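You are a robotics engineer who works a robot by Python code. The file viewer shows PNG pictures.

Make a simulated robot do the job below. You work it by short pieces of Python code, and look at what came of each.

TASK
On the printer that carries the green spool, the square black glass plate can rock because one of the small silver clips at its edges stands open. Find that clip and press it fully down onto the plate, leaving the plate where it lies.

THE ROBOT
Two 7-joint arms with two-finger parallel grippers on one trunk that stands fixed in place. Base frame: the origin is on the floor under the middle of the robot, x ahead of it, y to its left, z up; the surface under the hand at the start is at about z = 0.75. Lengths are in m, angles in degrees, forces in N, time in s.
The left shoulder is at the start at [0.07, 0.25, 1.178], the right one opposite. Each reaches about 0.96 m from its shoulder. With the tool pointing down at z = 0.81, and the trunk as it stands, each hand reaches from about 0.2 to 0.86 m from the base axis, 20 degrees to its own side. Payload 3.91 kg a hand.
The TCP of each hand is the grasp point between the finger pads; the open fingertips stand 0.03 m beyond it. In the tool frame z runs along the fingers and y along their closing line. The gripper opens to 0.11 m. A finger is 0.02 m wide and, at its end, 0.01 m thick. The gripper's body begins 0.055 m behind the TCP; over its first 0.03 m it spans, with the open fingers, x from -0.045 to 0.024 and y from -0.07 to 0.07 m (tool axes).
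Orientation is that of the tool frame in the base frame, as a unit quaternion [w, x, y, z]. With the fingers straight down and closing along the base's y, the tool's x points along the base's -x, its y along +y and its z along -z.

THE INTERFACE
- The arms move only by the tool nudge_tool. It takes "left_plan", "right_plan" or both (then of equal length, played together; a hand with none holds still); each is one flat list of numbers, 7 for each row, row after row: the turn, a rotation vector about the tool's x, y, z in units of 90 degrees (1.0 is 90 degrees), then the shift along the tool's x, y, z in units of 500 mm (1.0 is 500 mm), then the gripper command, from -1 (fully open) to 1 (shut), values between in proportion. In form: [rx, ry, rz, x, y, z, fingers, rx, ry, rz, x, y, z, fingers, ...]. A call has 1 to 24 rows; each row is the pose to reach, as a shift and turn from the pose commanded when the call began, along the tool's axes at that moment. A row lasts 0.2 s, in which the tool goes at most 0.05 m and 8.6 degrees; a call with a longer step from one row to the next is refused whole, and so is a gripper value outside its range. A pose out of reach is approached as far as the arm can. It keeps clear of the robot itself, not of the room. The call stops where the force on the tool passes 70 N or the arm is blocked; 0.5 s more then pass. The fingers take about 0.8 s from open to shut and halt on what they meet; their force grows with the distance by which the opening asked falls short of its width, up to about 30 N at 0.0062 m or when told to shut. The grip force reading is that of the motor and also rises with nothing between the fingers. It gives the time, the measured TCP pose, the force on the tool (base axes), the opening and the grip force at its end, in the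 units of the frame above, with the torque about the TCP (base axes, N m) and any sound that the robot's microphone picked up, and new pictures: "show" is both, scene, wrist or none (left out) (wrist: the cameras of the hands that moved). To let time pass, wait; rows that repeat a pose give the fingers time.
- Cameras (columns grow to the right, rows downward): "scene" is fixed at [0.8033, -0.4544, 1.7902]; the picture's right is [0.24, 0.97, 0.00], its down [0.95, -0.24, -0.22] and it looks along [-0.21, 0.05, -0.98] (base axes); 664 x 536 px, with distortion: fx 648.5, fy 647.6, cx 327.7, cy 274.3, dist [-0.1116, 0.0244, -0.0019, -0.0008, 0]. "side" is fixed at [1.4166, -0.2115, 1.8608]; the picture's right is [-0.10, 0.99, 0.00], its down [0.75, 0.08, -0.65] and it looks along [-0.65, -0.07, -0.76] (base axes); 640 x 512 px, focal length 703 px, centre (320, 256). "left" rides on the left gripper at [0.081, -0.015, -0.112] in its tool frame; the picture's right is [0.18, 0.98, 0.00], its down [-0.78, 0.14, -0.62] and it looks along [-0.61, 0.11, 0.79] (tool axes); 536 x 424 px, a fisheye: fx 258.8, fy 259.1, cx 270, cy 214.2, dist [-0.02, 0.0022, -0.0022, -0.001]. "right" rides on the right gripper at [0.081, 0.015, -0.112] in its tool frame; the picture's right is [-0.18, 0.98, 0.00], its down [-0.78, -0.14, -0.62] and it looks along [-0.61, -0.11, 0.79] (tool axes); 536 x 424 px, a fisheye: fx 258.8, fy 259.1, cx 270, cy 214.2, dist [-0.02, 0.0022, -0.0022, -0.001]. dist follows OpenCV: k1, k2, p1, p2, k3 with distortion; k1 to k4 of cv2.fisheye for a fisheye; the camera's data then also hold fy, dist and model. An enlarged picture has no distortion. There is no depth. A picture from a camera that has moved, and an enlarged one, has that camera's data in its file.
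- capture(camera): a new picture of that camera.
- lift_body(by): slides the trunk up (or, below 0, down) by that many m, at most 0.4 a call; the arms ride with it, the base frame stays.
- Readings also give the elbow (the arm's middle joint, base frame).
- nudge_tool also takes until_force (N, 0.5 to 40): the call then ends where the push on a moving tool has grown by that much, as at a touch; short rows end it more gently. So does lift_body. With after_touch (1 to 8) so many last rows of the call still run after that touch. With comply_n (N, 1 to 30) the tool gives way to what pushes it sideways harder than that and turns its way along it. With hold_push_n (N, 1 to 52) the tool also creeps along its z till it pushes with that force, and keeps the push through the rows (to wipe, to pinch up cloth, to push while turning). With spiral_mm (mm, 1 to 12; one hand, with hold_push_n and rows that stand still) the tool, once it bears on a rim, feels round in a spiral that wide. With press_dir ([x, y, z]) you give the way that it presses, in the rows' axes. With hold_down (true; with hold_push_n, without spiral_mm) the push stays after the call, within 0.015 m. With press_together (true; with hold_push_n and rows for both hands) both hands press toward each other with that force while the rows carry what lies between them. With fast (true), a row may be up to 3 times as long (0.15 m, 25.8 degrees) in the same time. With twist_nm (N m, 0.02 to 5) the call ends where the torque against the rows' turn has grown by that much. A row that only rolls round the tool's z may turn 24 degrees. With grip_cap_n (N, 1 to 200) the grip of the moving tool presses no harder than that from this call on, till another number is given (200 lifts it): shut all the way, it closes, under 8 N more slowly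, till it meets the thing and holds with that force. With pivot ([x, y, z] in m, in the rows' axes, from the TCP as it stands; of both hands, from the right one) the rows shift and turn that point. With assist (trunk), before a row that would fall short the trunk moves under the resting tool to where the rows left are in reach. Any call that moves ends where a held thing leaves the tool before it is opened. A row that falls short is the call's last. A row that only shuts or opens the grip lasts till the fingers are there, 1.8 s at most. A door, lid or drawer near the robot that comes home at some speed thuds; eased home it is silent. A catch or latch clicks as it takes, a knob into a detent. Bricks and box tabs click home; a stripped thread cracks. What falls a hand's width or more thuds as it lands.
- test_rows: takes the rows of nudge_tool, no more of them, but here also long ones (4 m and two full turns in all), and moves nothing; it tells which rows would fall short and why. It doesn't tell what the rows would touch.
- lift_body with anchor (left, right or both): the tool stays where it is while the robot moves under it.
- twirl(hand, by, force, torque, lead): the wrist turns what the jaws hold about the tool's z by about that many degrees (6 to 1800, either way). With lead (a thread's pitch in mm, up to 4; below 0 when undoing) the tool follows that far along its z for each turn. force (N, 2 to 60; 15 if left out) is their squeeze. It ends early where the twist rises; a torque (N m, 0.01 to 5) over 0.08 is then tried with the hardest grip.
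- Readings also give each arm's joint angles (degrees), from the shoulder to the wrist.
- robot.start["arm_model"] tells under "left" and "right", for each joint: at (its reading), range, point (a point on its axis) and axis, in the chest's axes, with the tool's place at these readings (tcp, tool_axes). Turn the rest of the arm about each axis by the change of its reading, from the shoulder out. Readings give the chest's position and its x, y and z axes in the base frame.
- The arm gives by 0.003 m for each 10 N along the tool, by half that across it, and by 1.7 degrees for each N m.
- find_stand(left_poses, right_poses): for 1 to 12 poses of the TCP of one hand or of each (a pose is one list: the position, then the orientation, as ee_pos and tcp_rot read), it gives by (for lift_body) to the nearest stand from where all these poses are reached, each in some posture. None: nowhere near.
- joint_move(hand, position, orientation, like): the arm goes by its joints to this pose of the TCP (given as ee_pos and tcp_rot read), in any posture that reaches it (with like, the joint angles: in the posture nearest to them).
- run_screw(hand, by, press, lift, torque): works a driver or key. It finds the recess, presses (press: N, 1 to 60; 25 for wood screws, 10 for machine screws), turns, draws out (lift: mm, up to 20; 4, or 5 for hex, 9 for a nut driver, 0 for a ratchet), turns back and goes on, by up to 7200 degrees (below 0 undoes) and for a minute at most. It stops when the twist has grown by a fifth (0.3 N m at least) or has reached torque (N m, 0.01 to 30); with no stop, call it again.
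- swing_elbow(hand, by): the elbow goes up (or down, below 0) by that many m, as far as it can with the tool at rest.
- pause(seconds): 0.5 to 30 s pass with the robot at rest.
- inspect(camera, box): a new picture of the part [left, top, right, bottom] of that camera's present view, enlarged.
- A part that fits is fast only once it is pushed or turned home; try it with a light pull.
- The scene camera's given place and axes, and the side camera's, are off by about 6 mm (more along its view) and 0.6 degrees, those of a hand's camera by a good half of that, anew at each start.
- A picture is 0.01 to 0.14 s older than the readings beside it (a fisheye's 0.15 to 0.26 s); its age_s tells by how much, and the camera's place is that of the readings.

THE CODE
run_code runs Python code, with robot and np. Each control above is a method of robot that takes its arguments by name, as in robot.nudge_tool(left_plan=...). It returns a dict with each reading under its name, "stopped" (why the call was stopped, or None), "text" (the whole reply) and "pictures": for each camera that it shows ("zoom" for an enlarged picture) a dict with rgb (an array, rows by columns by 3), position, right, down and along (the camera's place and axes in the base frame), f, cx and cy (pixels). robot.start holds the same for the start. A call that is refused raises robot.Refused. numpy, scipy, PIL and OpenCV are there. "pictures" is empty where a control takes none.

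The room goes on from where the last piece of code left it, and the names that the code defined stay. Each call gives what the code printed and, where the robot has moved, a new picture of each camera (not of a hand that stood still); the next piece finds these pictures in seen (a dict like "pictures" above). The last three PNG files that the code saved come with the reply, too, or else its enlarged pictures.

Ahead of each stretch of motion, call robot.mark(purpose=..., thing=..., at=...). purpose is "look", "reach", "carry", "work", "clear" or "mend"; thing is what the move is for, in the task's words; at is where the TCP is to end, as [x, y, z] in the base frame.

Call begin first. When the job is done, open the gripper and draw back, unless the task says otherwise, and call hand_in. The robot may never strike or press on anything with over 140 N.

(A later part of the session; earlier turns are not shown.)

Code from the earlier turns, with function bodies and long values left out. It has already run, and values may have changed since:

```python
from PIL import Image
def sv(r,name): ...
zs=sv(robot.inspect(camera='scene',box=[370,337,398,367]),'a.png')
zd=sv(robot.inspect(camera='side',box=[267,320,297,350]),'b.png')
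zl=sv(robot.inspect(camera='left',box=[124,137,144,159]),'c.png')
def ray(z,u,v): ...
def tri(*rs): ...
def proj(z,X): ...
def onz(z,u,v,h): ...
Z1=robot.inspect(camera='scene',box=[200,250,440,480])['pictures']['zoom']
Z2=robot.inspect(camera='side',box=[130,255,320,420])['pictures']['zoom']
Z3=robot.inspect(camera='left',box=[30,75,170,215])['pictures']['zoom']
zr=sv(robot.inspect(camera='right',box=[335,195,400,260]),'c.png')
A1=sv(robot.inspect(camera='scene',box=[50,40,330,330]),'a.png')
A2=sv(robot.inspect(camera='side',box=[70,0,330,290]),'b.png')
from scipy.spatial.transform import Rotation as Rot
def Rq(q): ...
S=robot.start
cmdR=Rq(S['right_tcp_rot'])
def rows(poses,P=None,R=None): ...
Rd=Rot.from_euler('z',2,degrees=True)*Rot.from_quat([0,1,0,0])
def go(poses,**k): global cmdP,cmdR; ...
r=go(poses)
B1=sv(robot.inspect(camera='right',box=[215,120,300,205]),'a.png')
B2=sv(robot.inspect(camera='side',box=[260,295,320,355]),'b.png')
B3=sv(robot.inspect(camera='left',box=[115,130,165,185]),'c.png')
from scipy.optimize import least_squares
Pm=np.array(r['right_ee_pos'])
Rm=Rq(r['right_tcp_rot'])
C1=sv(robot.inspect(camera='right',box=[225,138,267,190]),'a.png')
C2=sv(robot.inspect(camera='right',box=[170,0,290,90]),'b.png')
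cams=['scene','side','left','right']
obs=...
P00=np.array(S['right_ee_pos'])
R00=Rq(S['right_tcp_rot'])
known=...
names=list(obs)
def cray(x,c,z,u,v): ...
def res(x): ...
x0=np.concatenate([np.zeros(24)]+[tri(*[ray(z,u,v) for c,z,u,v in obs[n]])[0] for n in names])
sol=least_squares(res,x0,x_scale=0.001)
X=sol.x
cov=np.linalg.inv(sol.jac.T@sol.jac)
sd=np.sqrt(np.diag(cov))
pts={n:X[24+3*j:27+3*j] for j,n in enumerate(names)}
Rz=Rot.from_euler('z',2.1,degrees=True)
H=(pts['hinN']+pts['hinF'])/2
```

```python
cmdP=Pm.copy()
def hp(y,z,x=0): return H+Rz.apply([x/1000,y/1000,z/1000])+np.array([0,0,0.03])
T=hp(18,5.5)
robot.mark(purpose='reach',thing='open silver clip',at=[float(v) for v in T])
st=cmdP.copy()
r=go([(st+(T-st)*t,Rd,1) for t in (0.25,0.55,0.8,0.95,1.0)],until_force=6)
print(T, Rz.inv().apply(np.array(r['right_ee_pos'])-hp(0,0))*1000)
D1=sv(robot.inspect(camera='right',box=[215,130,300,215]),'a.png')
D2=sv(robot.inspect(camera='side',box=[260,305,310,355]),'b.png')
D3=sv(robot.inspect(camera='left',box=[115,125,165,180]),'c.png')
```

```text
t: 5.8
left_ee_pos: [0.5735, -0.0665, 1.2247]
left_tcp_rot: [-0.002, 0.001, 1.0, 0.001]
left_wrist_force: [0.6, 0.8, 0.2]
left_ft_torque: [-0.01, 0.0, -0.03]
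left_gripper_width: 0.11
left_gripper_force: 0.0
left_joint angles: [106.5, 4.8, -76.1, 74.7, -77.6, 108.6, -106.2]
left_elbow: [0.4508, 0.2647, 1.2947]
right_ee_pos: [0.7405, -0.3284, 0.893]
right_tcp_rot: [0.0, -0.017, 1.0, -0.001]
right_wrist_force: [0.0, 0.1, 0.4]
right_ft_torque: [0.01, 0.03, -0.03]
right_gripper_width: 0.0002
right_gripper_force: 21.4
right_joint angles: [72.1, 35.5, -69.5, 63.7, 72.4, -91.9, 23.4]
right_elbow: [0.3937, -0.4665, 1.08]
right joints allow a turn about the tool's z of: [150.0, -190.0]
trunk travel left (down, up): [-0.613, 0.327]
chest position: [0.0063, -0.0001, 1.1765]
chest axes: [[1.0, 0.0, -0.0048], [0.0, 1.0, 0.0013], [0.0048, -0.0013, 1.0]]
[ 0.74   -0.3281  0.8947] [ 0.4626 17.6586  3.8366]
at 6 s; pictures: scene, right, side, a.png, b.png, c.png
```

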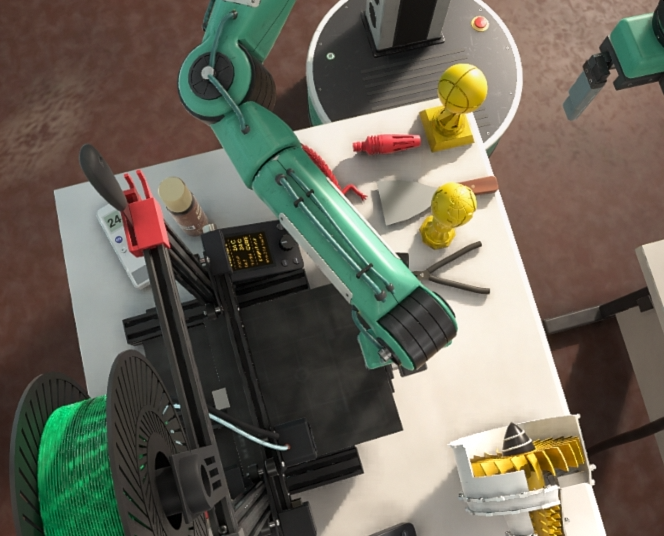

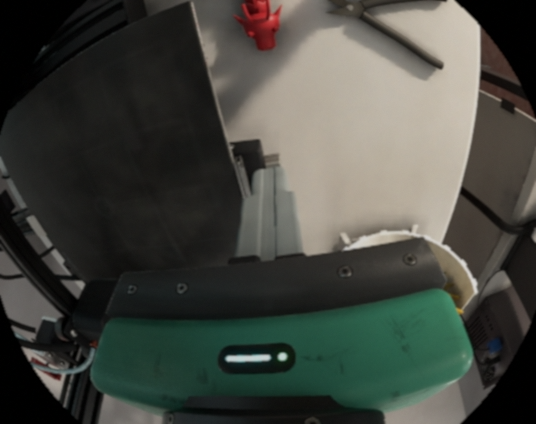

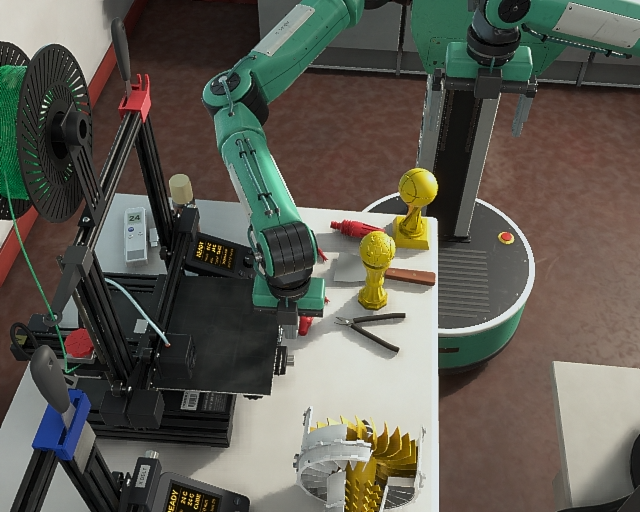

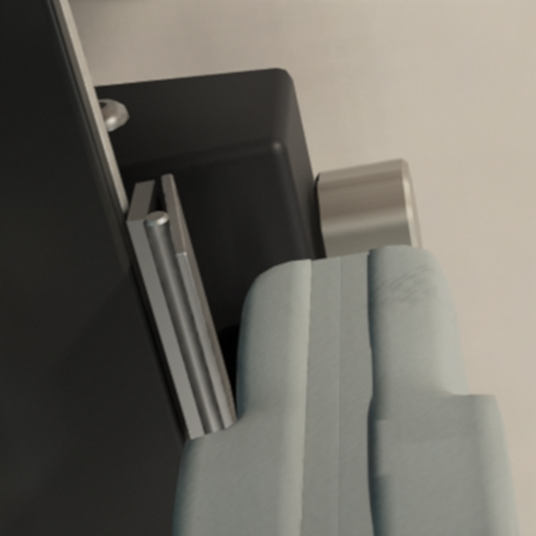

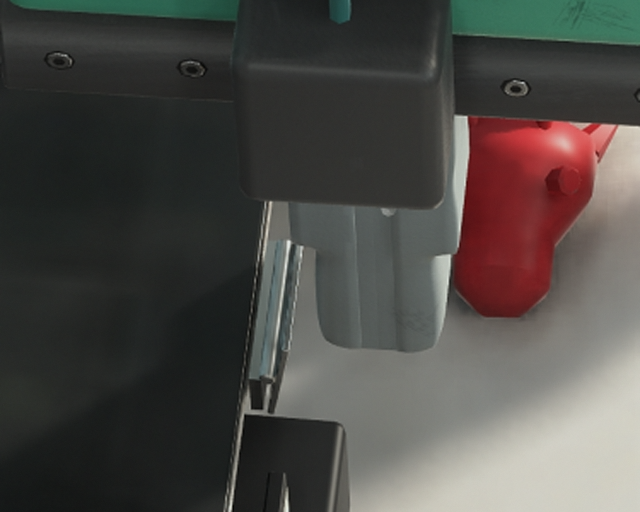

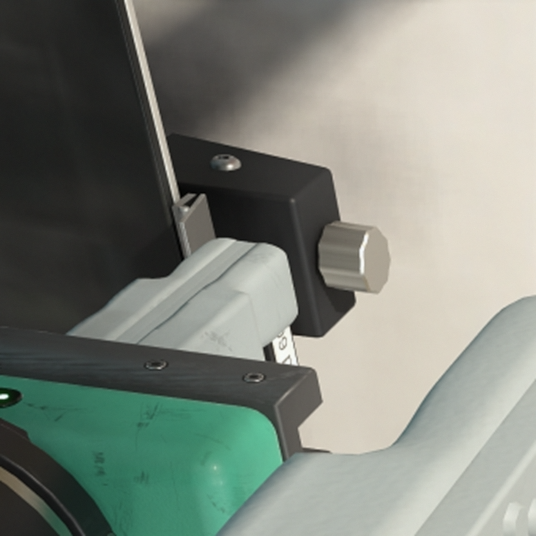

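```python
tipm=tri(cray(X,'right',D1,339,256),cray(X,'left',D3,243,241));print('tip',Rz.inv().apply(tipm[0]-H)*1000,tipm[1])
hm=tri(cray(X,'right',D1,156,218),cray(X,'left',D3,185,208));print('hinge',Rz.inv().apply(hm[0]-H)*1000,hm[1])
cmdP=np.array(r['right_ee_pos'])
path=[(15,5),(12.5,6.3),(10,7),(7,7),(4,6.5),(0,6),(-5,5.5),(-10,5.5)]
robot.mark(purpose='work',thing='open silver clip',at=[float(v) for v in hp(-10,2.6)])
r=go([(hp(*p),Rd,1) for p in path],until_force=8)
print(Rz.inv().apply(np.array(r['right_ee_pos'])-hp(0,0))*1000)
D1=sv(robot.inspect(camera='right',box=[225,130,310,215]),'a.png')
D2=sv(robot.inspect(camera='side',box=[250,305,300,355]),'b.png')
D3=sv(robot.inspect(camera='left',box=[110,125,160,180]),'c.png')
```

```text
tip [-10.6399  18.4024   9.1409] [0.0003, 0.0003]
hinge [-12.9946  -0.341   -0.987 ] [0.0003, 0.0003]
t: 7.9
left_ee_pos: [0.5731, -0.0662, 1.2248]
left_tcp_rot: [-0.002, 0.001, 1.0, 0.001]
left_wrist_force: [-0.2, 0.4, 0.7]
left_ft_torque: [-0.02, -0.02, 0.0]
left_gripper_width: 0.11
left_gripper_force: 0.2
left_joint angles: [106.5, 4.7, -76.2, 74.5, -77.7, 108.6, -106.3]
left_elbow: [0.4508, 0.2647, 1.2947]
right_ee_pos: [0.74, -0.353, 0.8964]
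right_tcp_rot: [-0.001, -0.018, 1.0, 0.003]
right_wrist_force: [-3.1, 4.8, 3.4]
right_ft_torque: [0.08, 0.08, -0.04]
right_gripper_width: 0.0002
right_gripper_force: 21.4
right_joint angles: [72.0, 36.9, -68.8, 62.2, 72.8, -91.9, 20.3]
right_elbow: [0.3865, -0.4757, 1.0807]
right joints allow a turn about the tool's z of: [150.0, -190.0]
trunk travel left (down, up): [-0.613, 0.327]
chest position: [0.0051, -0.0014, 1.1754]
chest axes: [[1.0, 0.0, -0.004], [0.0, 1.0, 0.0007], [0.004, -0.0007, 1.0]]
[-0.9385 -6.9066  7.2366]
at 8 s; pictures: scene, right, side, a.png, b.png, c.png
```

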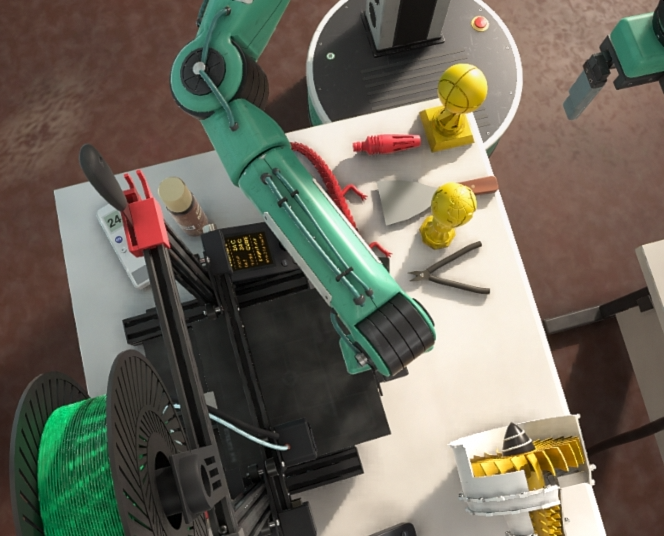

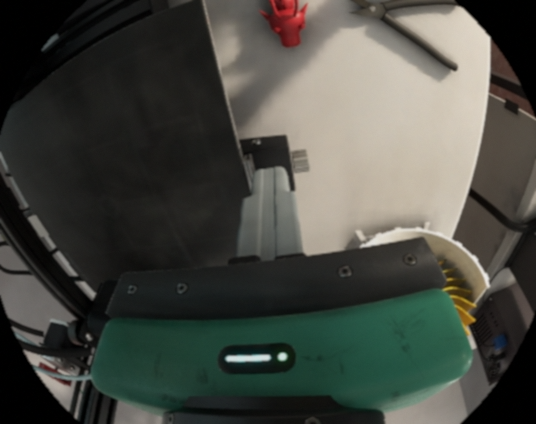

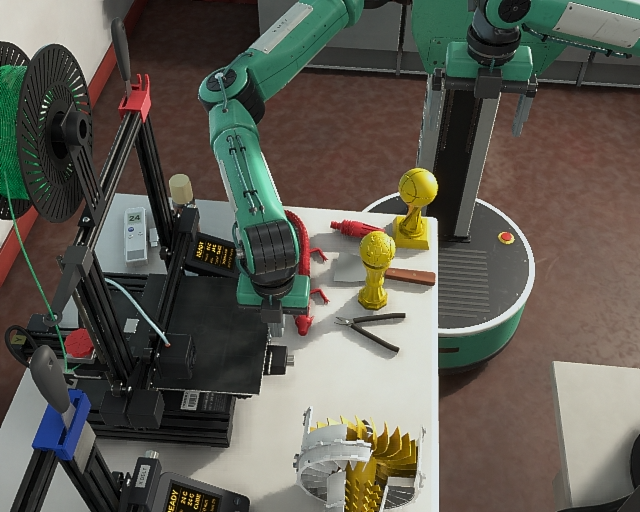

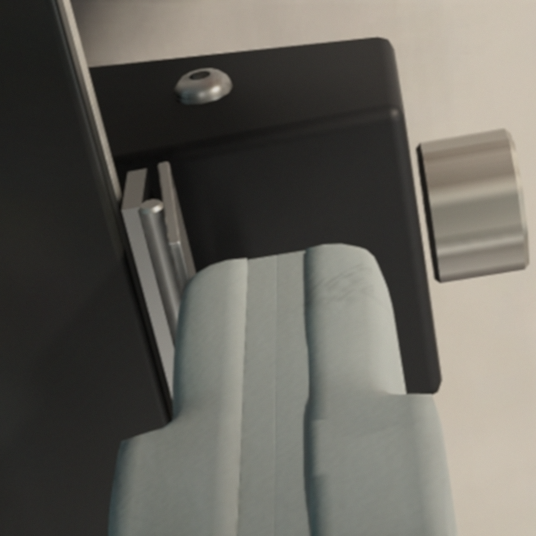

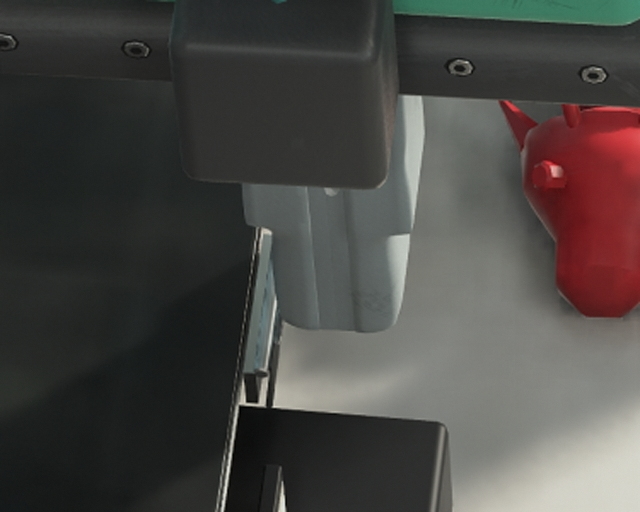

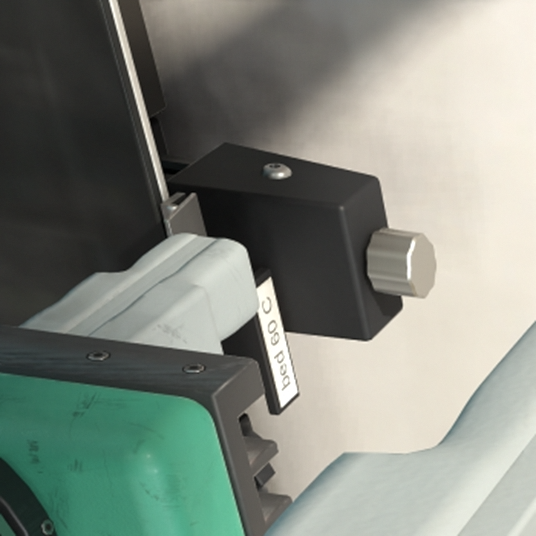

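```python
E1=sv(robot.inspect(camera='right',box=[237,148,267,182]),'a.png')
E2=sv(robot.inspect(camera='side',box=[256,320,286,350]),'b.png')
E3=robot.inspect(camera='left',box=[116,137,136,159])['pictures']['zoom']
u,v=proj(E3,H+np.array([0,-0.018,0]));print(u,v)
Image.fromarray(E3['rgb']).crop((180,190,320,330)).resize((840,840),Image.BICUBIC).save('c.png')
def onx(c,z,u,v,xp):
    p,d=cray(X,c,z,u,v);p=Rz.inv().apply(p-H);d=Rz.inv().apply(d)
    return np.round((p+d*(xp/1000-p[0])/d[0])*1000,2)
print(onx('right',D1,152,206,-13.8),onx('right',D1,174,242,-13.8),onx('right',D1,163,163,-13.8))
print(onx('right',C1,207,151,-13.8),onx('right',C1,234,186,-13.8),onx('right',C1,218,109,-13.8))
```

```text
261.1691848681187 296.86292787545756
[-13.8  -17.34   2.88] [-13.8  -14.58  11.65] [-13.8  -16.82  -7.11]
[-13.8    0.26   0.09] [-13.8    3.76   9.2 ] [-13.8    0.29  -9.88]
at 8 s; pictures: a.png, b.png, c.png
```

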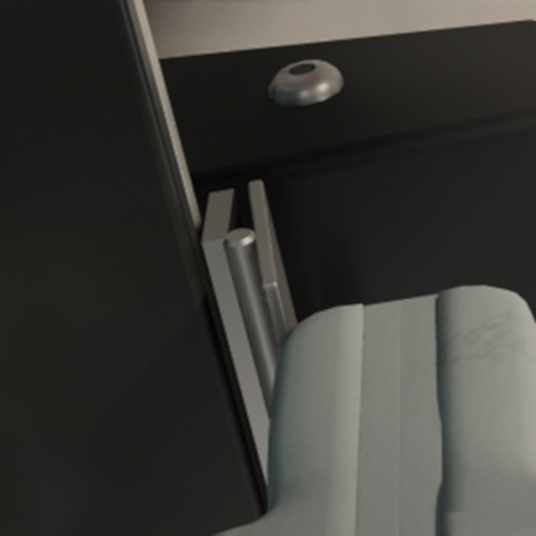

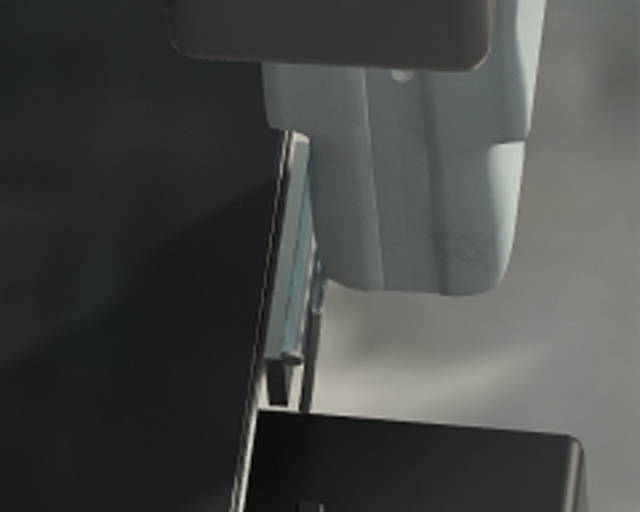

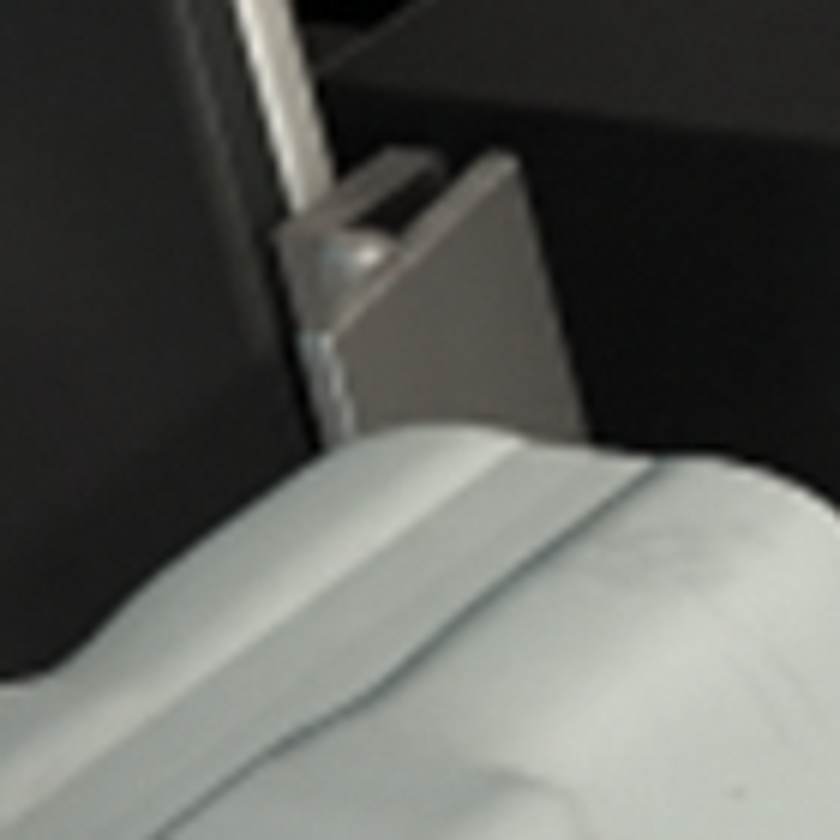

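```python
F1=sv(robot.inspect(camera='scene',box=[380,50,620,330]),'a.png')
F2=sv(robot.inspect(camera='side',box=[280,150,480,512]),'b.png')
F3=sv(robot.inspect(camera='scene',box=[430,390,610,535]),'c.png')
def Rlean(phi,roll): # phi>0: wrist leans to +y
    return Rz*Rot.from_euler('x',-phi,degrees=True)*Rot.from_euler('z',roll,degrees=True)*Rot.from_quat([0,1,0,0])
H2=H+Rz.apply([0,-0.0173,0])
for roll in (90,-90):
    ps=[]
    for phi,Hh,d in ((50,H2,0.025),(50,H2,0.0035),(20,H,0.0035),(-10,H,0.0035)):
        R_=Rlean(phi,roll);ps.append((Hh-R_.apply([0,0,0.03+d]),R_,0))
    print(roll,ps[1][0],ps[1][1].apply([0,0,1]),robot.test_rows(right_plan=rows(ps))['text'])
```

```text
90 [ 0.7404 -0.3377  0.8807] [ 0.0281 -0.7655 -0.6428] every row is in reach
-90 [ 0.7404 -0.3377  0.8807] [ 0.0281 -0.7655 -0.6428] every row is in reach
at 8 s; pictures: scene, side, a.png, b.png, c.png
```

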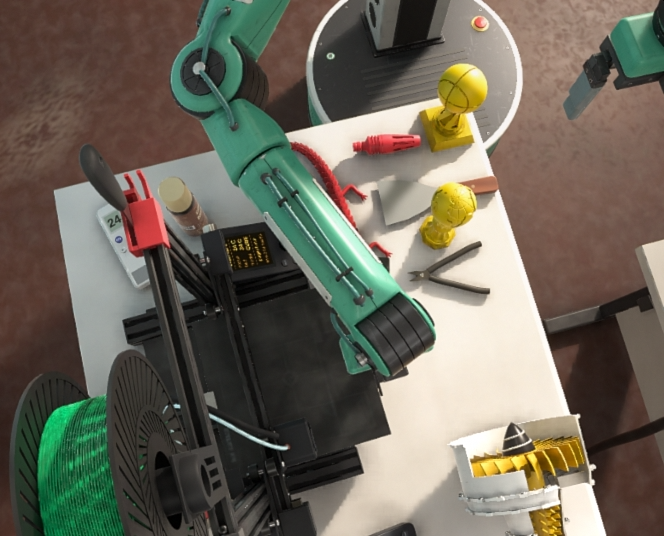

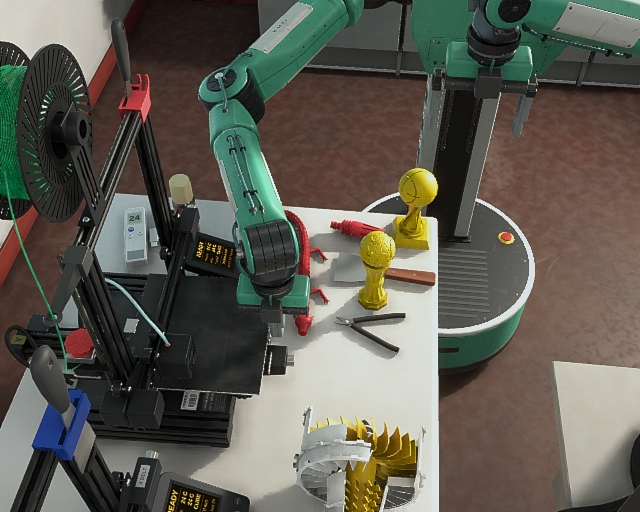

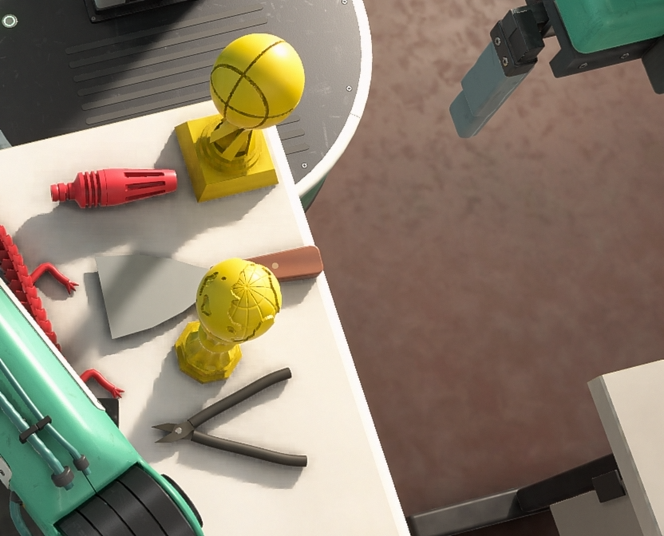

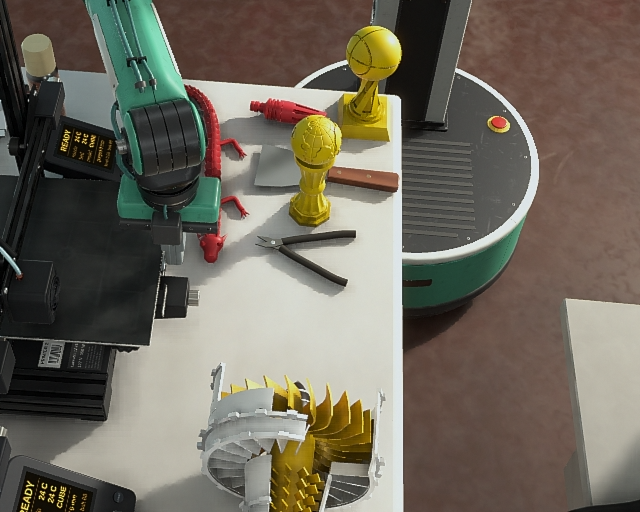

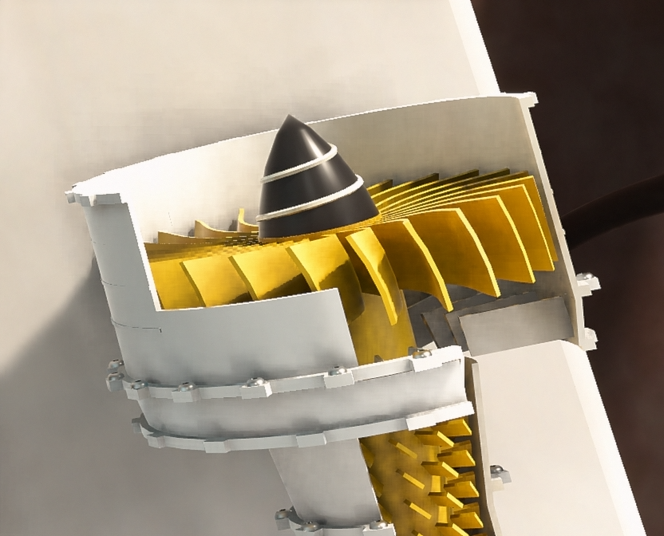

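```python
t1=tri(cray(X,'scene',F1,239,300),cray(X,'side',F2,316,140));print('trophy1 ball',t1)
t2=tri(cray(X,'scene',F1,258,81),cray(X,'side',F2,374,53));print('trophy2 ball',t2)
print('engine L',tri(cray(X,'scene',F3,70,194),cray(X,'side',F2,214,372)))
print('engine R',tri(cray(X,'scene',F3,533,96),cray(X,'side',F2,383,393)))
am=S['arm_model']['right']
Cp=np.array(r['chest position']);Ca=np.array(r['chest axes']).T
def fk(q):
    Rr=Rot.identity();t=np.zeros(3);P=[]
    for i in range(7):
        p=np.array(am['point'][i]);a=np.array(am['axis'][i]);a=a/np.linalg.norm(a)
        P.append(Cp+Ca@(Rr.apply(p)+t))
        Ri=Rot.from_rotvec(a*np.radians(q[i]-am['at'][i]))
        t=t+Rr.apply(p-Ri.apply(p));Rr=Rr*Ri
    return Cp+Ca@(Rr.apply(am['tcp'])+t),Rot.from_matrix(Ca@Rr.as_matrix()@np.array(am['tool_axes']).T),P
q0=np.array(r['right_joint angles']);print(fk(q0)[0],r['right_ee_pos'])
def ik(p,R_,q):
    f=lambda x:np.concatenate([(fk(x)[0]-p)*1000,(fk(x)[1]*R_.inv()).as_rotvec()*300,(x-q)*0.05])
    lo,hi=np.array(am['range']).T
    return least_squares(f,q,bounds=(lo,hi)).x
def segd(a,b,c):
    t=np.clip((c-a)@(b-a)/((b-a)@(b-a)),0,1);return np.linalg.norm(a+t*(b-a)-c)
for roll in (90,-90):
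    q=q0.copy()
    for s in np.linspace(0.2,1,5):
        R_=Rlean(50*s,roll*s);p=H2-R_.apply([0,0,0.03+0.015])
        q=ik(p,R_,q);P=fk(q)[2]
        print(roll,s,np.round(q),P[3],P[5],round(segd(P[3],P[5],t1[0]),3),round(segd(P[1],P[3],t2[0]),3))
```

```text
trophy1 ball (array([ 0.5621, -0.1931,  0.9012]), [0.0001, 0.0001])
trophy2 ball (array([ 0.3816, -0.1207,  0.8918]), [0.0, 0.0])
engine L (array([ 0.8896, -0.2884,  0.8709]), [0.0027, 0.0027])
engine R (array([ 0.899 , -0.1016,  0.8819]), [0.0001, 0.0001])
[ 0.7376 -0.351   0.8977] [0.74, -0.353, 0.8964]
90 0.2 [ 75.  35. -75.  63.  67. -94.   5.] [ 0.398  -0.4655  1.0949] [ 0.7398 -0.3225  1.0906] 0.268 0.368
90 0.4 [ 77.  33. -81.  64.  62. -96.  -8.] [ 0.4091 -0.4512  1.1039] [ 0.7384 -0.283   1.08  ] 0.245 0.363
90 0.6000000000000001 [ 79.  30. -88.  64.  58. -99. -23.] [ 0.4209 -0.4329  1.1117] [ 0.737  -0.2459  1.0627] 0.222 0.357
90 0.8 [  81.   27.  -95.   62.   54. -101.  -38.] [ 0.4326 -0.4106  1.1173] [ 0.7358 -0.2124  1.0392] 0.198 0.347
90 1.0 [  82.   23. -103.   60.   52. -104.  -53.] [ 0.4435 -0.3847  1.1195] [ 0.7347 -0.1834  1.0102] 0.173 0.335
-90 0.2 [ 74.  35. -72.  63.  65. -95.  41.] [ 0.3972 -0.4634  1.0864] [ 0.7399 -0.3225  1.0906] 0.265 0.364
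-90 0.4 [ 74.  32. -74.  64.  57. -99.  62.] [ 0.4064 -0.4475  1.084 ] [ 0.7384 -0.283   1.08  ] 0.24 0.354
-90 0.6000000000000001 [  73.   29.  -76.   64.   48. -103.   82.] [ 0.4152 -0.4288  1.0783] [ 0.7371 -0.2459  1.0627] 0.213 0.341
-90 0.8 [  73.   26.  -78.   62.   40. -107.  101.] [ 0.4227 -0.4081  1.0695] [ 0.7358 -0.2124  1.0392] 0.184 0.324
-90 1.0 [  71.   23.  -80.   60.   31. -111.  119.] [ 0.4284 -0.3861  1.0584] [ 0.7348 -0.1834  1.0102] 0.155 0.306
at 8 s; pictures: none, as the robot has not moved
```

```python
def pinchpose(Hh,phi,d,xo=0.002):
    R_=Rlean(phi,90);return Hh-R_.apply([xo,0,0.03+d]),R_
tip0=cmdP+cmdR.apply([0,0,0.03])
pe,Re=pinchpose(H2,50,0.007);tip3=pe+Re.apply([0,0,0.03])
tip1=H2+Rz.apply([0,0.026,0.028]);tip2=tip3-Re.apply([0,0,0.026])
from scipy.interpolate import PchipInterpolator
sp=PchipInterpolator([0,4,14,19],np.array([tip0,tip1,tip2,tip3]))
poses=[]
for i in range(1,20):
    u=min(1,i/16);s=0.55*u+0.45*(3*u*u-2*u**3)
    R_=Rlean(50*s,90*s)
    g=1-0.8*np.clip((i-6)/7,0,1)
    poses.append((sp(i)-R_.apply([0,0,0.03]),R_,float(g)))
print(max(np.degrees((poses[i+1][1]*poses[i][1].inv()).magnitude()) for i in range(18)))
robot.mark(purpose='mend',thing='open silver clip',at=[float(v) for v in pe])
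r=go(poses)
def rel(r,Hh):
    P=np.array(r['right_ee_pos']);R_=Rq(r['right_tcp_rot']);return np.round((R_.inv().apply(Hh-P)-[0,0,0.03])*1000,1)
print('hinge in tool, from tips',rel(r,H2))
G1=sv(robot.inspect(camera='right',box=[205,110,335,230]),'a.png')
G2=sv(robot.inspect(camera='side',box=[250,305,310,365]),'b.png')
G3=sv(robot.inspect(camera='scene',box=[345,320,415,390]),'c.png')
```

```text
7.8588584076760295
t: 12.2
left_ee_pos: [0.5734, -0.0664, 1.2247]
left_tcp_rot: [-0.002, 0.001, 1.0, 0.001]
left_wrist_force: [-0.7, -0.3, 0.2]
left_ft_torque: [0.03, -0.03, 0.01]
left_gripper_width: 0.11
left_gripper_force: 0.1
left_joint angles: [106.5, 4.8, -76.1, 74.6, -77.6, 108.6, -106.2]
left_elbow: [0.4545, 0.263, 1.2946]
right_ee_pos: [0.7406, -0.334, 0.8817]
right_tcp_rot: [0.293, 0.652, -0.629, 0.306]
right_wrist_force: [-0.7, -0.5, -0.3]
right_ft_torque: [0.0, 0.0, 0.0]
right_gripper_width: 0.0438
right_gripper_force: 0.1
right_joint angles: [81.8, 23.2, -102.8, 61.0, 51.4, -103.7, -52.0]
right_elbow: [0.441, -0.3912, 1.1214]
right joints allow a turn about the tool's z of: [270.0, -120.0]
trunk travel left (down, up): [-0.613, 0.327]
chest position: [0.0052, -0.001, 1.1762]
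chest axes: [[1.0, 0.0, -0.0049], [0.0, 1.0, 0.0009], [0.0049, -0.0009, 1.0]]
hinge in tool, from tips [1.5 0.4 7. ]
at 12 s; pictures: scene, right, side, a.png, b.png, c.png
```

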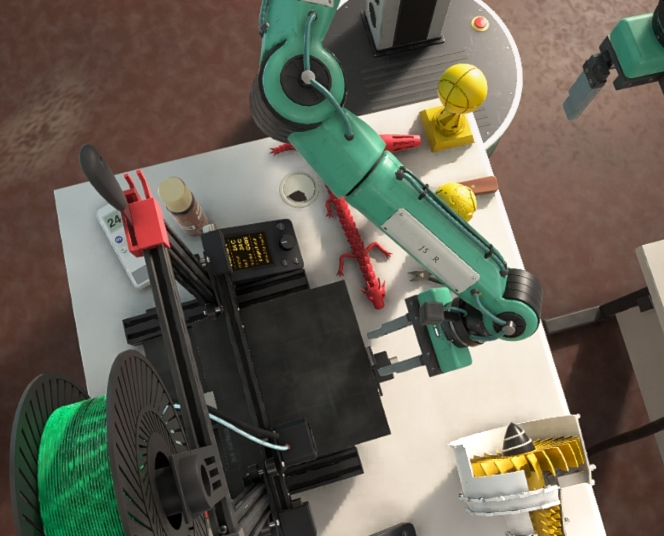

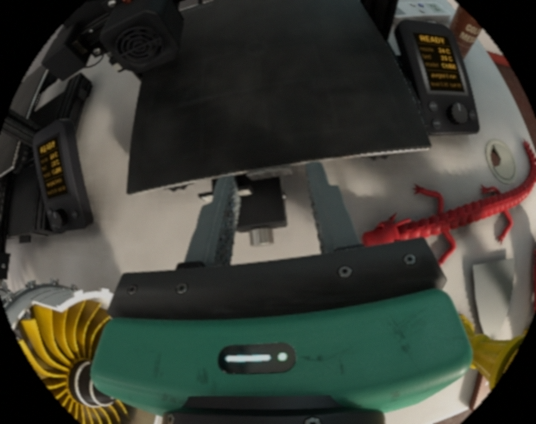

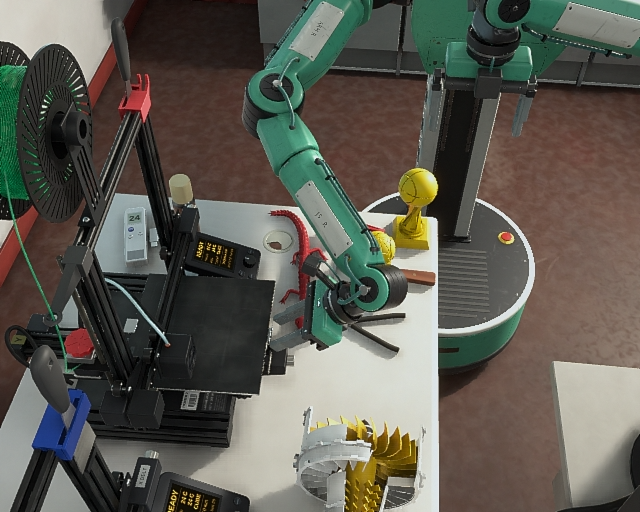

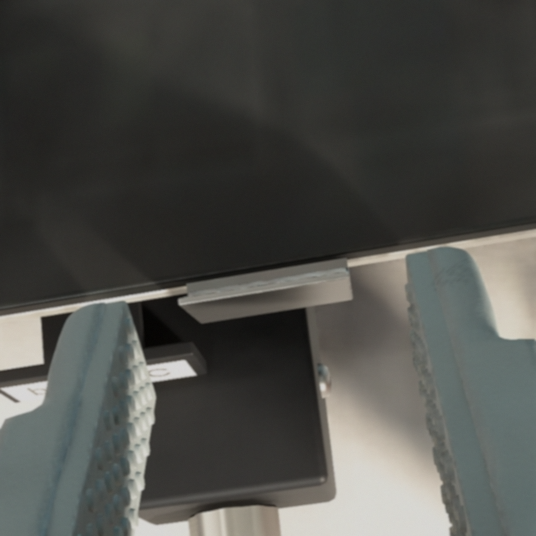

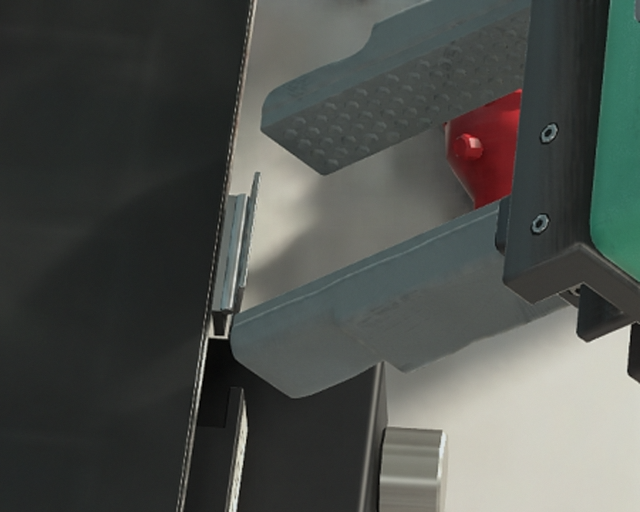

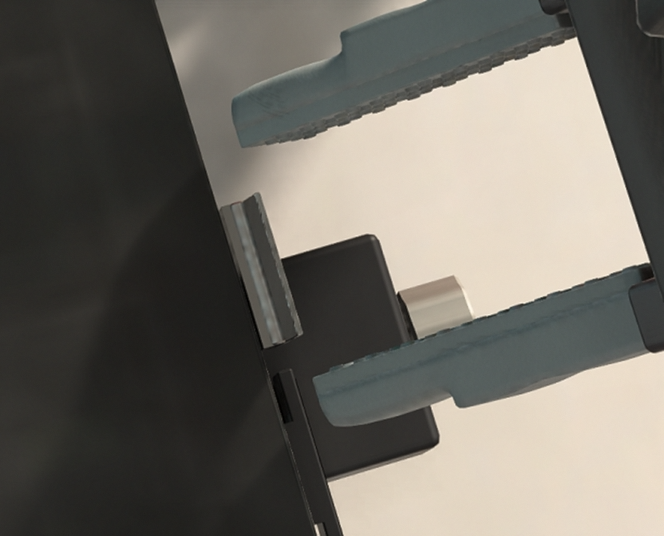

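```python
Pn=np.array(r['right_ee_pos']);Rn=Rq(r['right_tcp_rot'])
def rep(n,t):
    print(n,'hinge frame',np.round(Rz.inv().apply(t[0]-H2)*1000,1),'tool',np.round((Rn.inv().apply(t[0]-Pn)-[0,0,0.03])*1000,1),t[1])
for n,a,b,c in (('fN',(406,256),(261,127),(240,147)),('fF',(127,302),(236,314),(313,377)),('topN',(347,271),(257,173),(257,193)),('topF',(179,301),(243,287),(301,334)),('hinN',None,(241,197),(236,205)),('hinF',None,(227,312),(277,345))):
    rep(n,tri(cray(X,'side',G2,*b),cray(X,'scene',G3,*c)))
    if a: rep(n+'3',tri(cray(X,'side',G2,*b),cray(X,'scene',G3,*c),cray(X,'right',G1,*a)))
print(onx('side',G2,261,127,-22),onx('side',G2,323,175,-22))
```

```text
fN hinge frame [-23.1   1.9  11.7] tool [ 9.3 23.5 -2.1] [0.0002, 0.0002]
fN3 hinge frame [-23.6   2.5   9.6] tool [ 7.3 24.  -1.1] [0.001, 0.0006, 0.0012]
fF hinge frame [21.9  2.3 11.5] tool [  8.9 -21.5  -2.1] [0.0001, 0.0001]
fF3 hinge frame [21.5  2.8  9.7] tool [  7.2 -21.1  -1.3] [0.0009, 0.0005, 0.001]
topN hinge frame [-14.    2.4   8.8] tool [ 6.7 14.4 -0.5] [0.0002, 0.0002]
topN3 hinge frame [-14.2   2.8   7.5] tool [ 5.5 14.6 -0. ] [0.0009, 0.0001, 0.0009]
topF hinge frame [13.6  2.7  8.7] tool [  6.5 -13.2  -0.6] [0.0001, 0.0001]
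topF3 hinge frame [13.4  3.1  7.4] tool [  5.2 -12.9  -0.1] [0.0008, 0.0003, 0.001]
hinN hinge frame [-13.6  -1.2   0.5] tool [ 2.7 14.   7.6] [0.0001, 0.0001]
hinF hinge frame [13.7 -1.2 -0.4] tool [  1.9 -13.3   8.2] [0.0002, 0.0002]
[-22.   -14.97  13.34] [-22.    -2.98  -2.11]
at 12 s; pictures: none, as the robot has not moved
```

```python
H2=H+Rz.apply([0,-0.0185,0])
cmdP=Pn.copy()
T=Pn+Re.apply([0.0003,0.0,0.0056])
robot.mark(purpose='mend',thing='open silver clip',at=[float(v) for v in T])
st=cmdP.copy()
r=go([(st+(T-st)*0.5,Re,0.28),(T,Re,0.38),(T,Re,1)])
print('hinge in tool, from tips',rel(r,H2))
G1=sv(robot.inspect(camera='right',box=[215,120,325,220]),'a.png')
G2=sv(robot.inspect(camera='side',box=[250,310,300,360]),'b.png')
G3=sv(robot.inspect(camera='scene',box=[350,328,405,383]),'c.png')
```

```text
t: 13.1
left_ee_pos: [0.5733, -0.0664, 1.2248]
left_tcp_rot: [-0.002, 0.001, 1.0, 0.001]
left_wrist_force: [0.1, 0.3, 0.4]
left_ft_torque: [-0.03, 0.03, -0.02]
left_gripper_width: 0.11
left_gripper_force: 0.1
left_joint angles: [106.5, 4.8, -76.1, 74.6, -77.6, 108.6, -106.2]
left_elbow: [0.4545, 0.263, 1.2946]
right_ee_pos: [0.7407, -0.3377, 0.8789]
right_tcp_rot: [0.293, 0.652, -0.629, 0.306]
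right_wrist_force: [1.4, 0.1, 2.0]
right_ft_torque: [-0.1, -0.07, -0.01]
right_gripper_width: 0.0278
right_gripper_force: 30.1
right_joint angles: [81.6, 23.6, -102.8, 60.9, 51.2, -103.3, -52.2]
right_elbow: [0.4379, -0.3906, 1.1176]
right joints allow a turn about the tool's z of: [270.0, -120.0]
trunk travel left (down, up): [-0.613, 0.327]
chest position: [0.0052, -0.0009, 1.1763]
chest axes: [[1.0, 0.0, -0.0048], [0.0, 1.0, 0.0008], [0.0048, -0.0008, 1.0]]
hinge in tool, from tips [2.1 0.4 3.3]
at 13 s; pictures: scene, right, side, a.png, b.png, c.png
```

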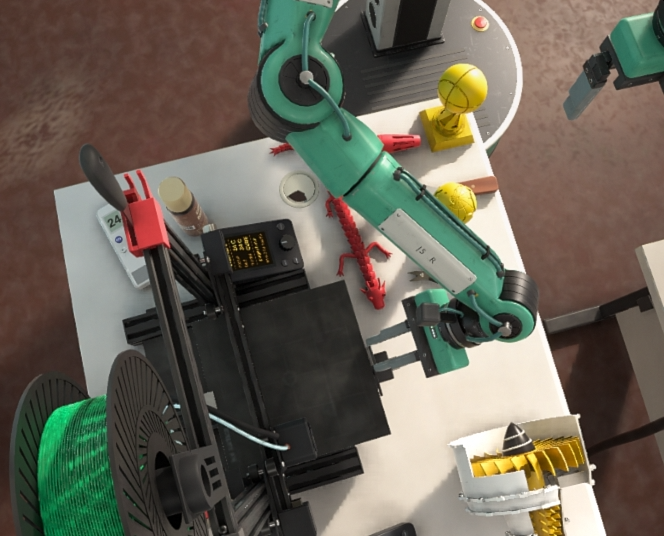

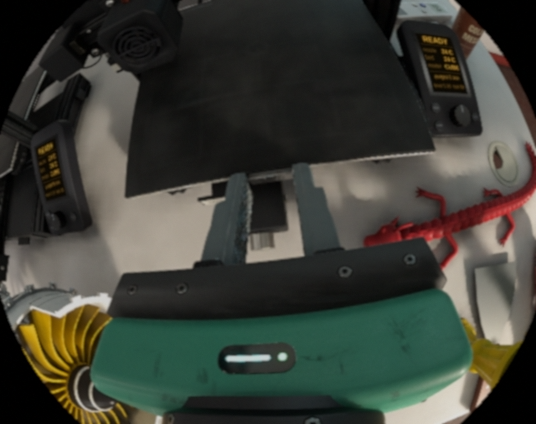

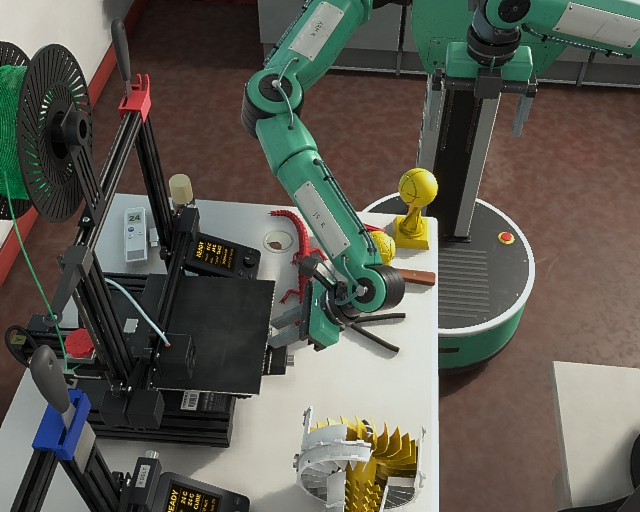

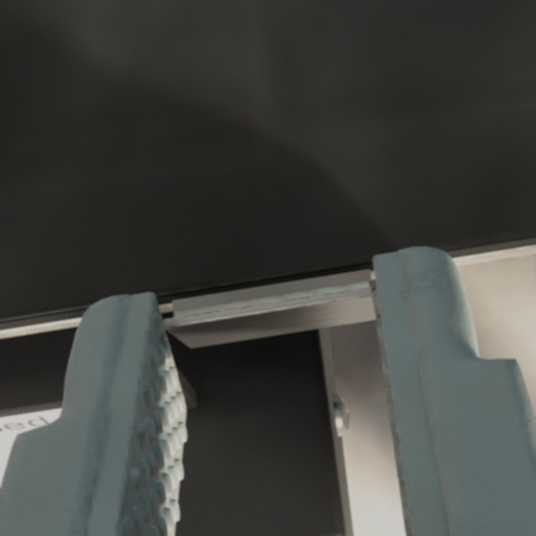

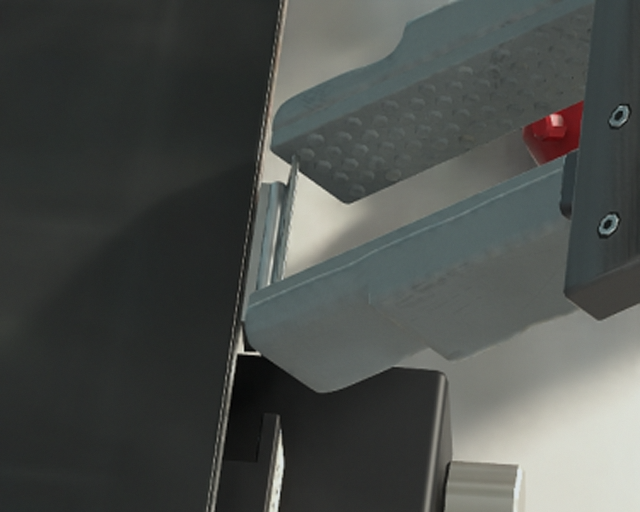

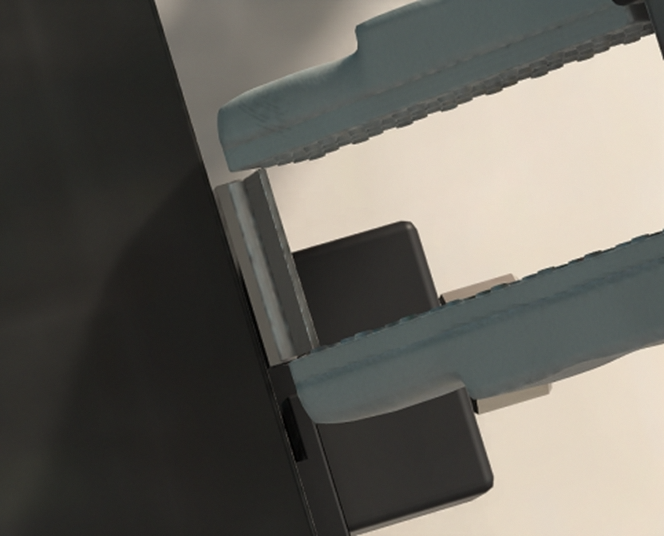

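```python
Pn=np.array(r['right_ee_pos'])
cmdP=Pn.copy()
off=Re.inv().apply(H2-Pn);print(off)
poses=[]
N=18
ss=lambda u:(lambda u:0.4*u+0.6*(3*u*u-2*u**3))(float(np.clip(u,0,1)))
for i in range(1,N+1):
    Hh=H2+(H-H2)*ss(i/7)
    R_=Rlean(50-62*ss((i-5)/13),90)
    poses.append((Hh-R_.apply(off),R_,1))
robot.mark(purpose='work',thing='open silver clip',at=[float(v) for v in poses[-1][0]])
r=go(poses)
print('hinge in tool, from tips',rel(r,H))
G1=sv(robot.inspect(camera='right',box=[215,120,325,220]),'a.png')
G2=sv(robot.inspect(camera='side',box=[255,310,305,360]),'b.png')
G3=sv(robot.inspect(camera='left',box=[115,125,160,175]),'c.png')
```

```text
[0.0021 0.0003 0.0333]
t: 17.0
left_ee_pos: [0.5732, -0.0661, 1.2248]
left_tcp_rot: [-0.002, 0.001, 1.0, 0.001]
left_wrist_force: [0.3, -0.3, -0.7]
left_ft_torque: [0.01, 0.02, -0.02]
left_gripper_width: 0.11
left_gripper_force: 0.1
left_joint angles: [106.4, 4.8, -76.2, 74.6, -77.7, 108.5, -106.2]
left_elbow: [0.4545, 0.263, 1.2946]
right_ee_pos: [0.7416, -0.3495, 0.8933]
right_tcp_rot: [-0.076, 0.718, -0.687, -0.075]
right_wrist_force: [0.0, 2.9, 5.4]
right_ft_torque: [0.07, 0.07, -0.02]
right_gripper_width: 0.0277
right_gripper_force: 29.9
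right_joint angles: [74.9, 39.7, -75.5, 60.0, 89.2, -84.2, -74.3]
right_elbow: [0.3813, -0.4903, 1.0987]
right joints allow a turn about the tool's z of: [240.0, -90.0]
trunk travel left (down, up): [-0.613, 0.327]
chest position: [0.0046, -0.0005, 1.1783]
chest axes: [[1.0, 0.0001, -0.0042], [-0.0001, 1.0, 0.0009], [0.0042, -0.0009, 1.0]]
hinge in tool, from tips [3.9 1.  4.1]
at 17 s; pictures: scene, right, side, a.png, b.png, c.png
```

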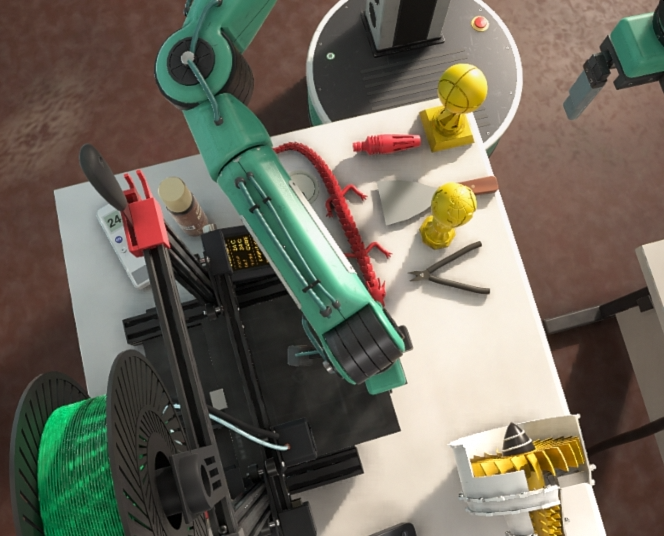

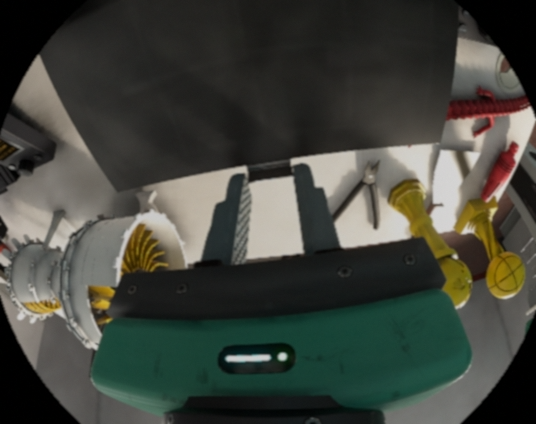

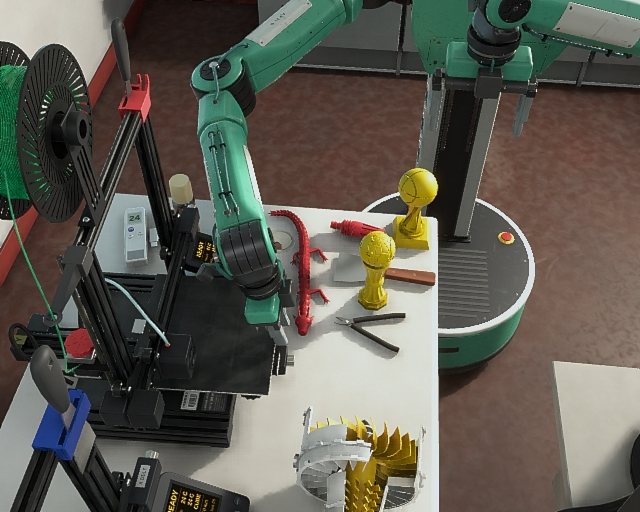

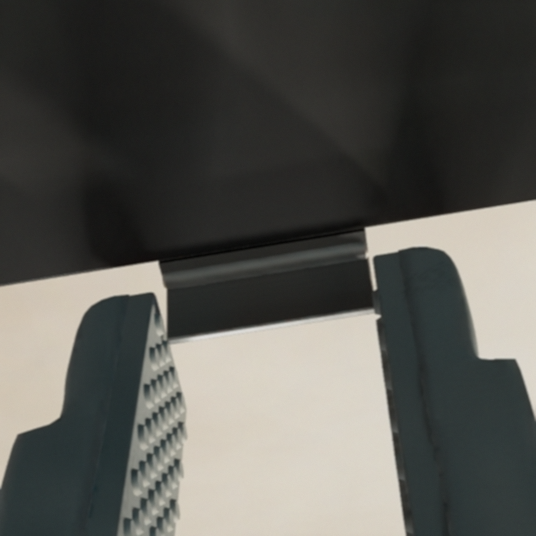

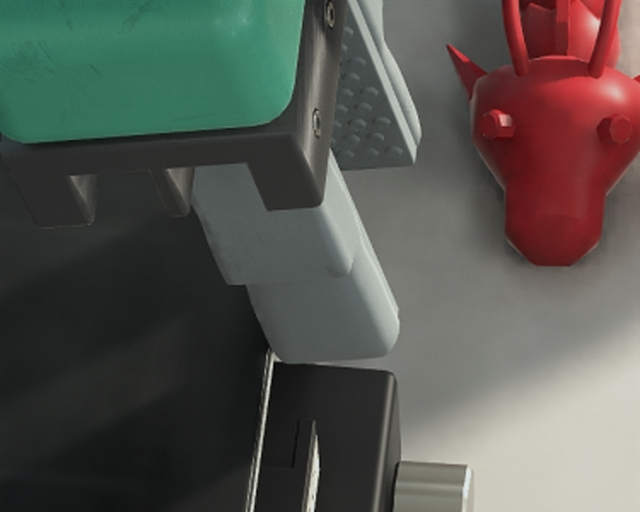

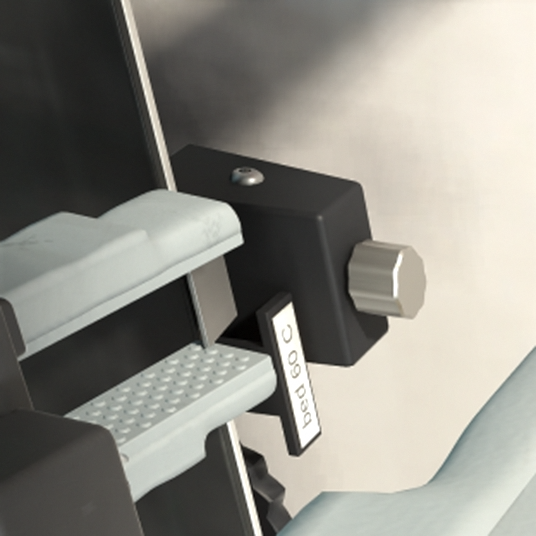

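```python
c=robot.capture(camera='side');print(c.keys());print(c['text'])
p=robot.pause(seconds=0.5);print(p['text'])
G3=sv(robot.inspect(camera='left',box=[124,137,144,159]),'c.png')
Image.fromarray(G3['rgb']).crop((160,190,320,380)).resize((800,950),Image.BICUBIC).save('c.png')
G1=sv(robot.inspect(camera='right',box=[240,145,300,195]),'a.png')
G2=sv(robot.inspect(camera='scene',box=[200,380,240,420]),'b.png')
```

```text
dict_keys(['stopped', 'text', 'taken', 'pictures'])
taken
t: 17.5
left_ee_pos: [0.5731, -0.0662, 1.2247]
left_tcp_rot: [-0.002, 0.001, 1.0, 0.001]
left_wrist_force: [0.3, -0.2, -1.3]
left_mean force: [0.22, 0.25, -0.09]
left_ft_torque: [-0.01, 0.02, 0.01]
left_gripper_width: 0.11
left_gripper_force: 0.1
left_joint angles: [106.4, 4.8, -76.2, 74.6, -77.7, 108.5, -106.2]
left_elbow: [0.4533, 0.2648, 1.2955]
right_ee_pos: [0.7416, -0.3495, 0.8933]
right_tcp_rot: [-0.076, 0.718, -0.687, -0.074]
right_wrist_force: [0.5, 3.1, 4.1]
right_mean force: [0.44, 3.43, 5.18]
right_ft_torque: [0.07, 0.06, 0.06]
right_gripper_width: 0.0276
right_gripper_force: 30.0
right_joint angles: [74.9, 39.7, -75.6, 60.0, 89.2, -84.2, -74.3]
right_elbow: [0.3813, -0.4903, 1.0987]
trunk travel left (down, up): [-0.613, 0.327]
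chest position: [0.0046, -0.0004, 1.1782]
chest axes: [[1.0, 0.0, -0.0042], [0.0, 1.0, 0.0007], [0.0042, -0.0007, 1.0]]
at 18 s; pictures: scene, side, c.png, a.png, b.png
```

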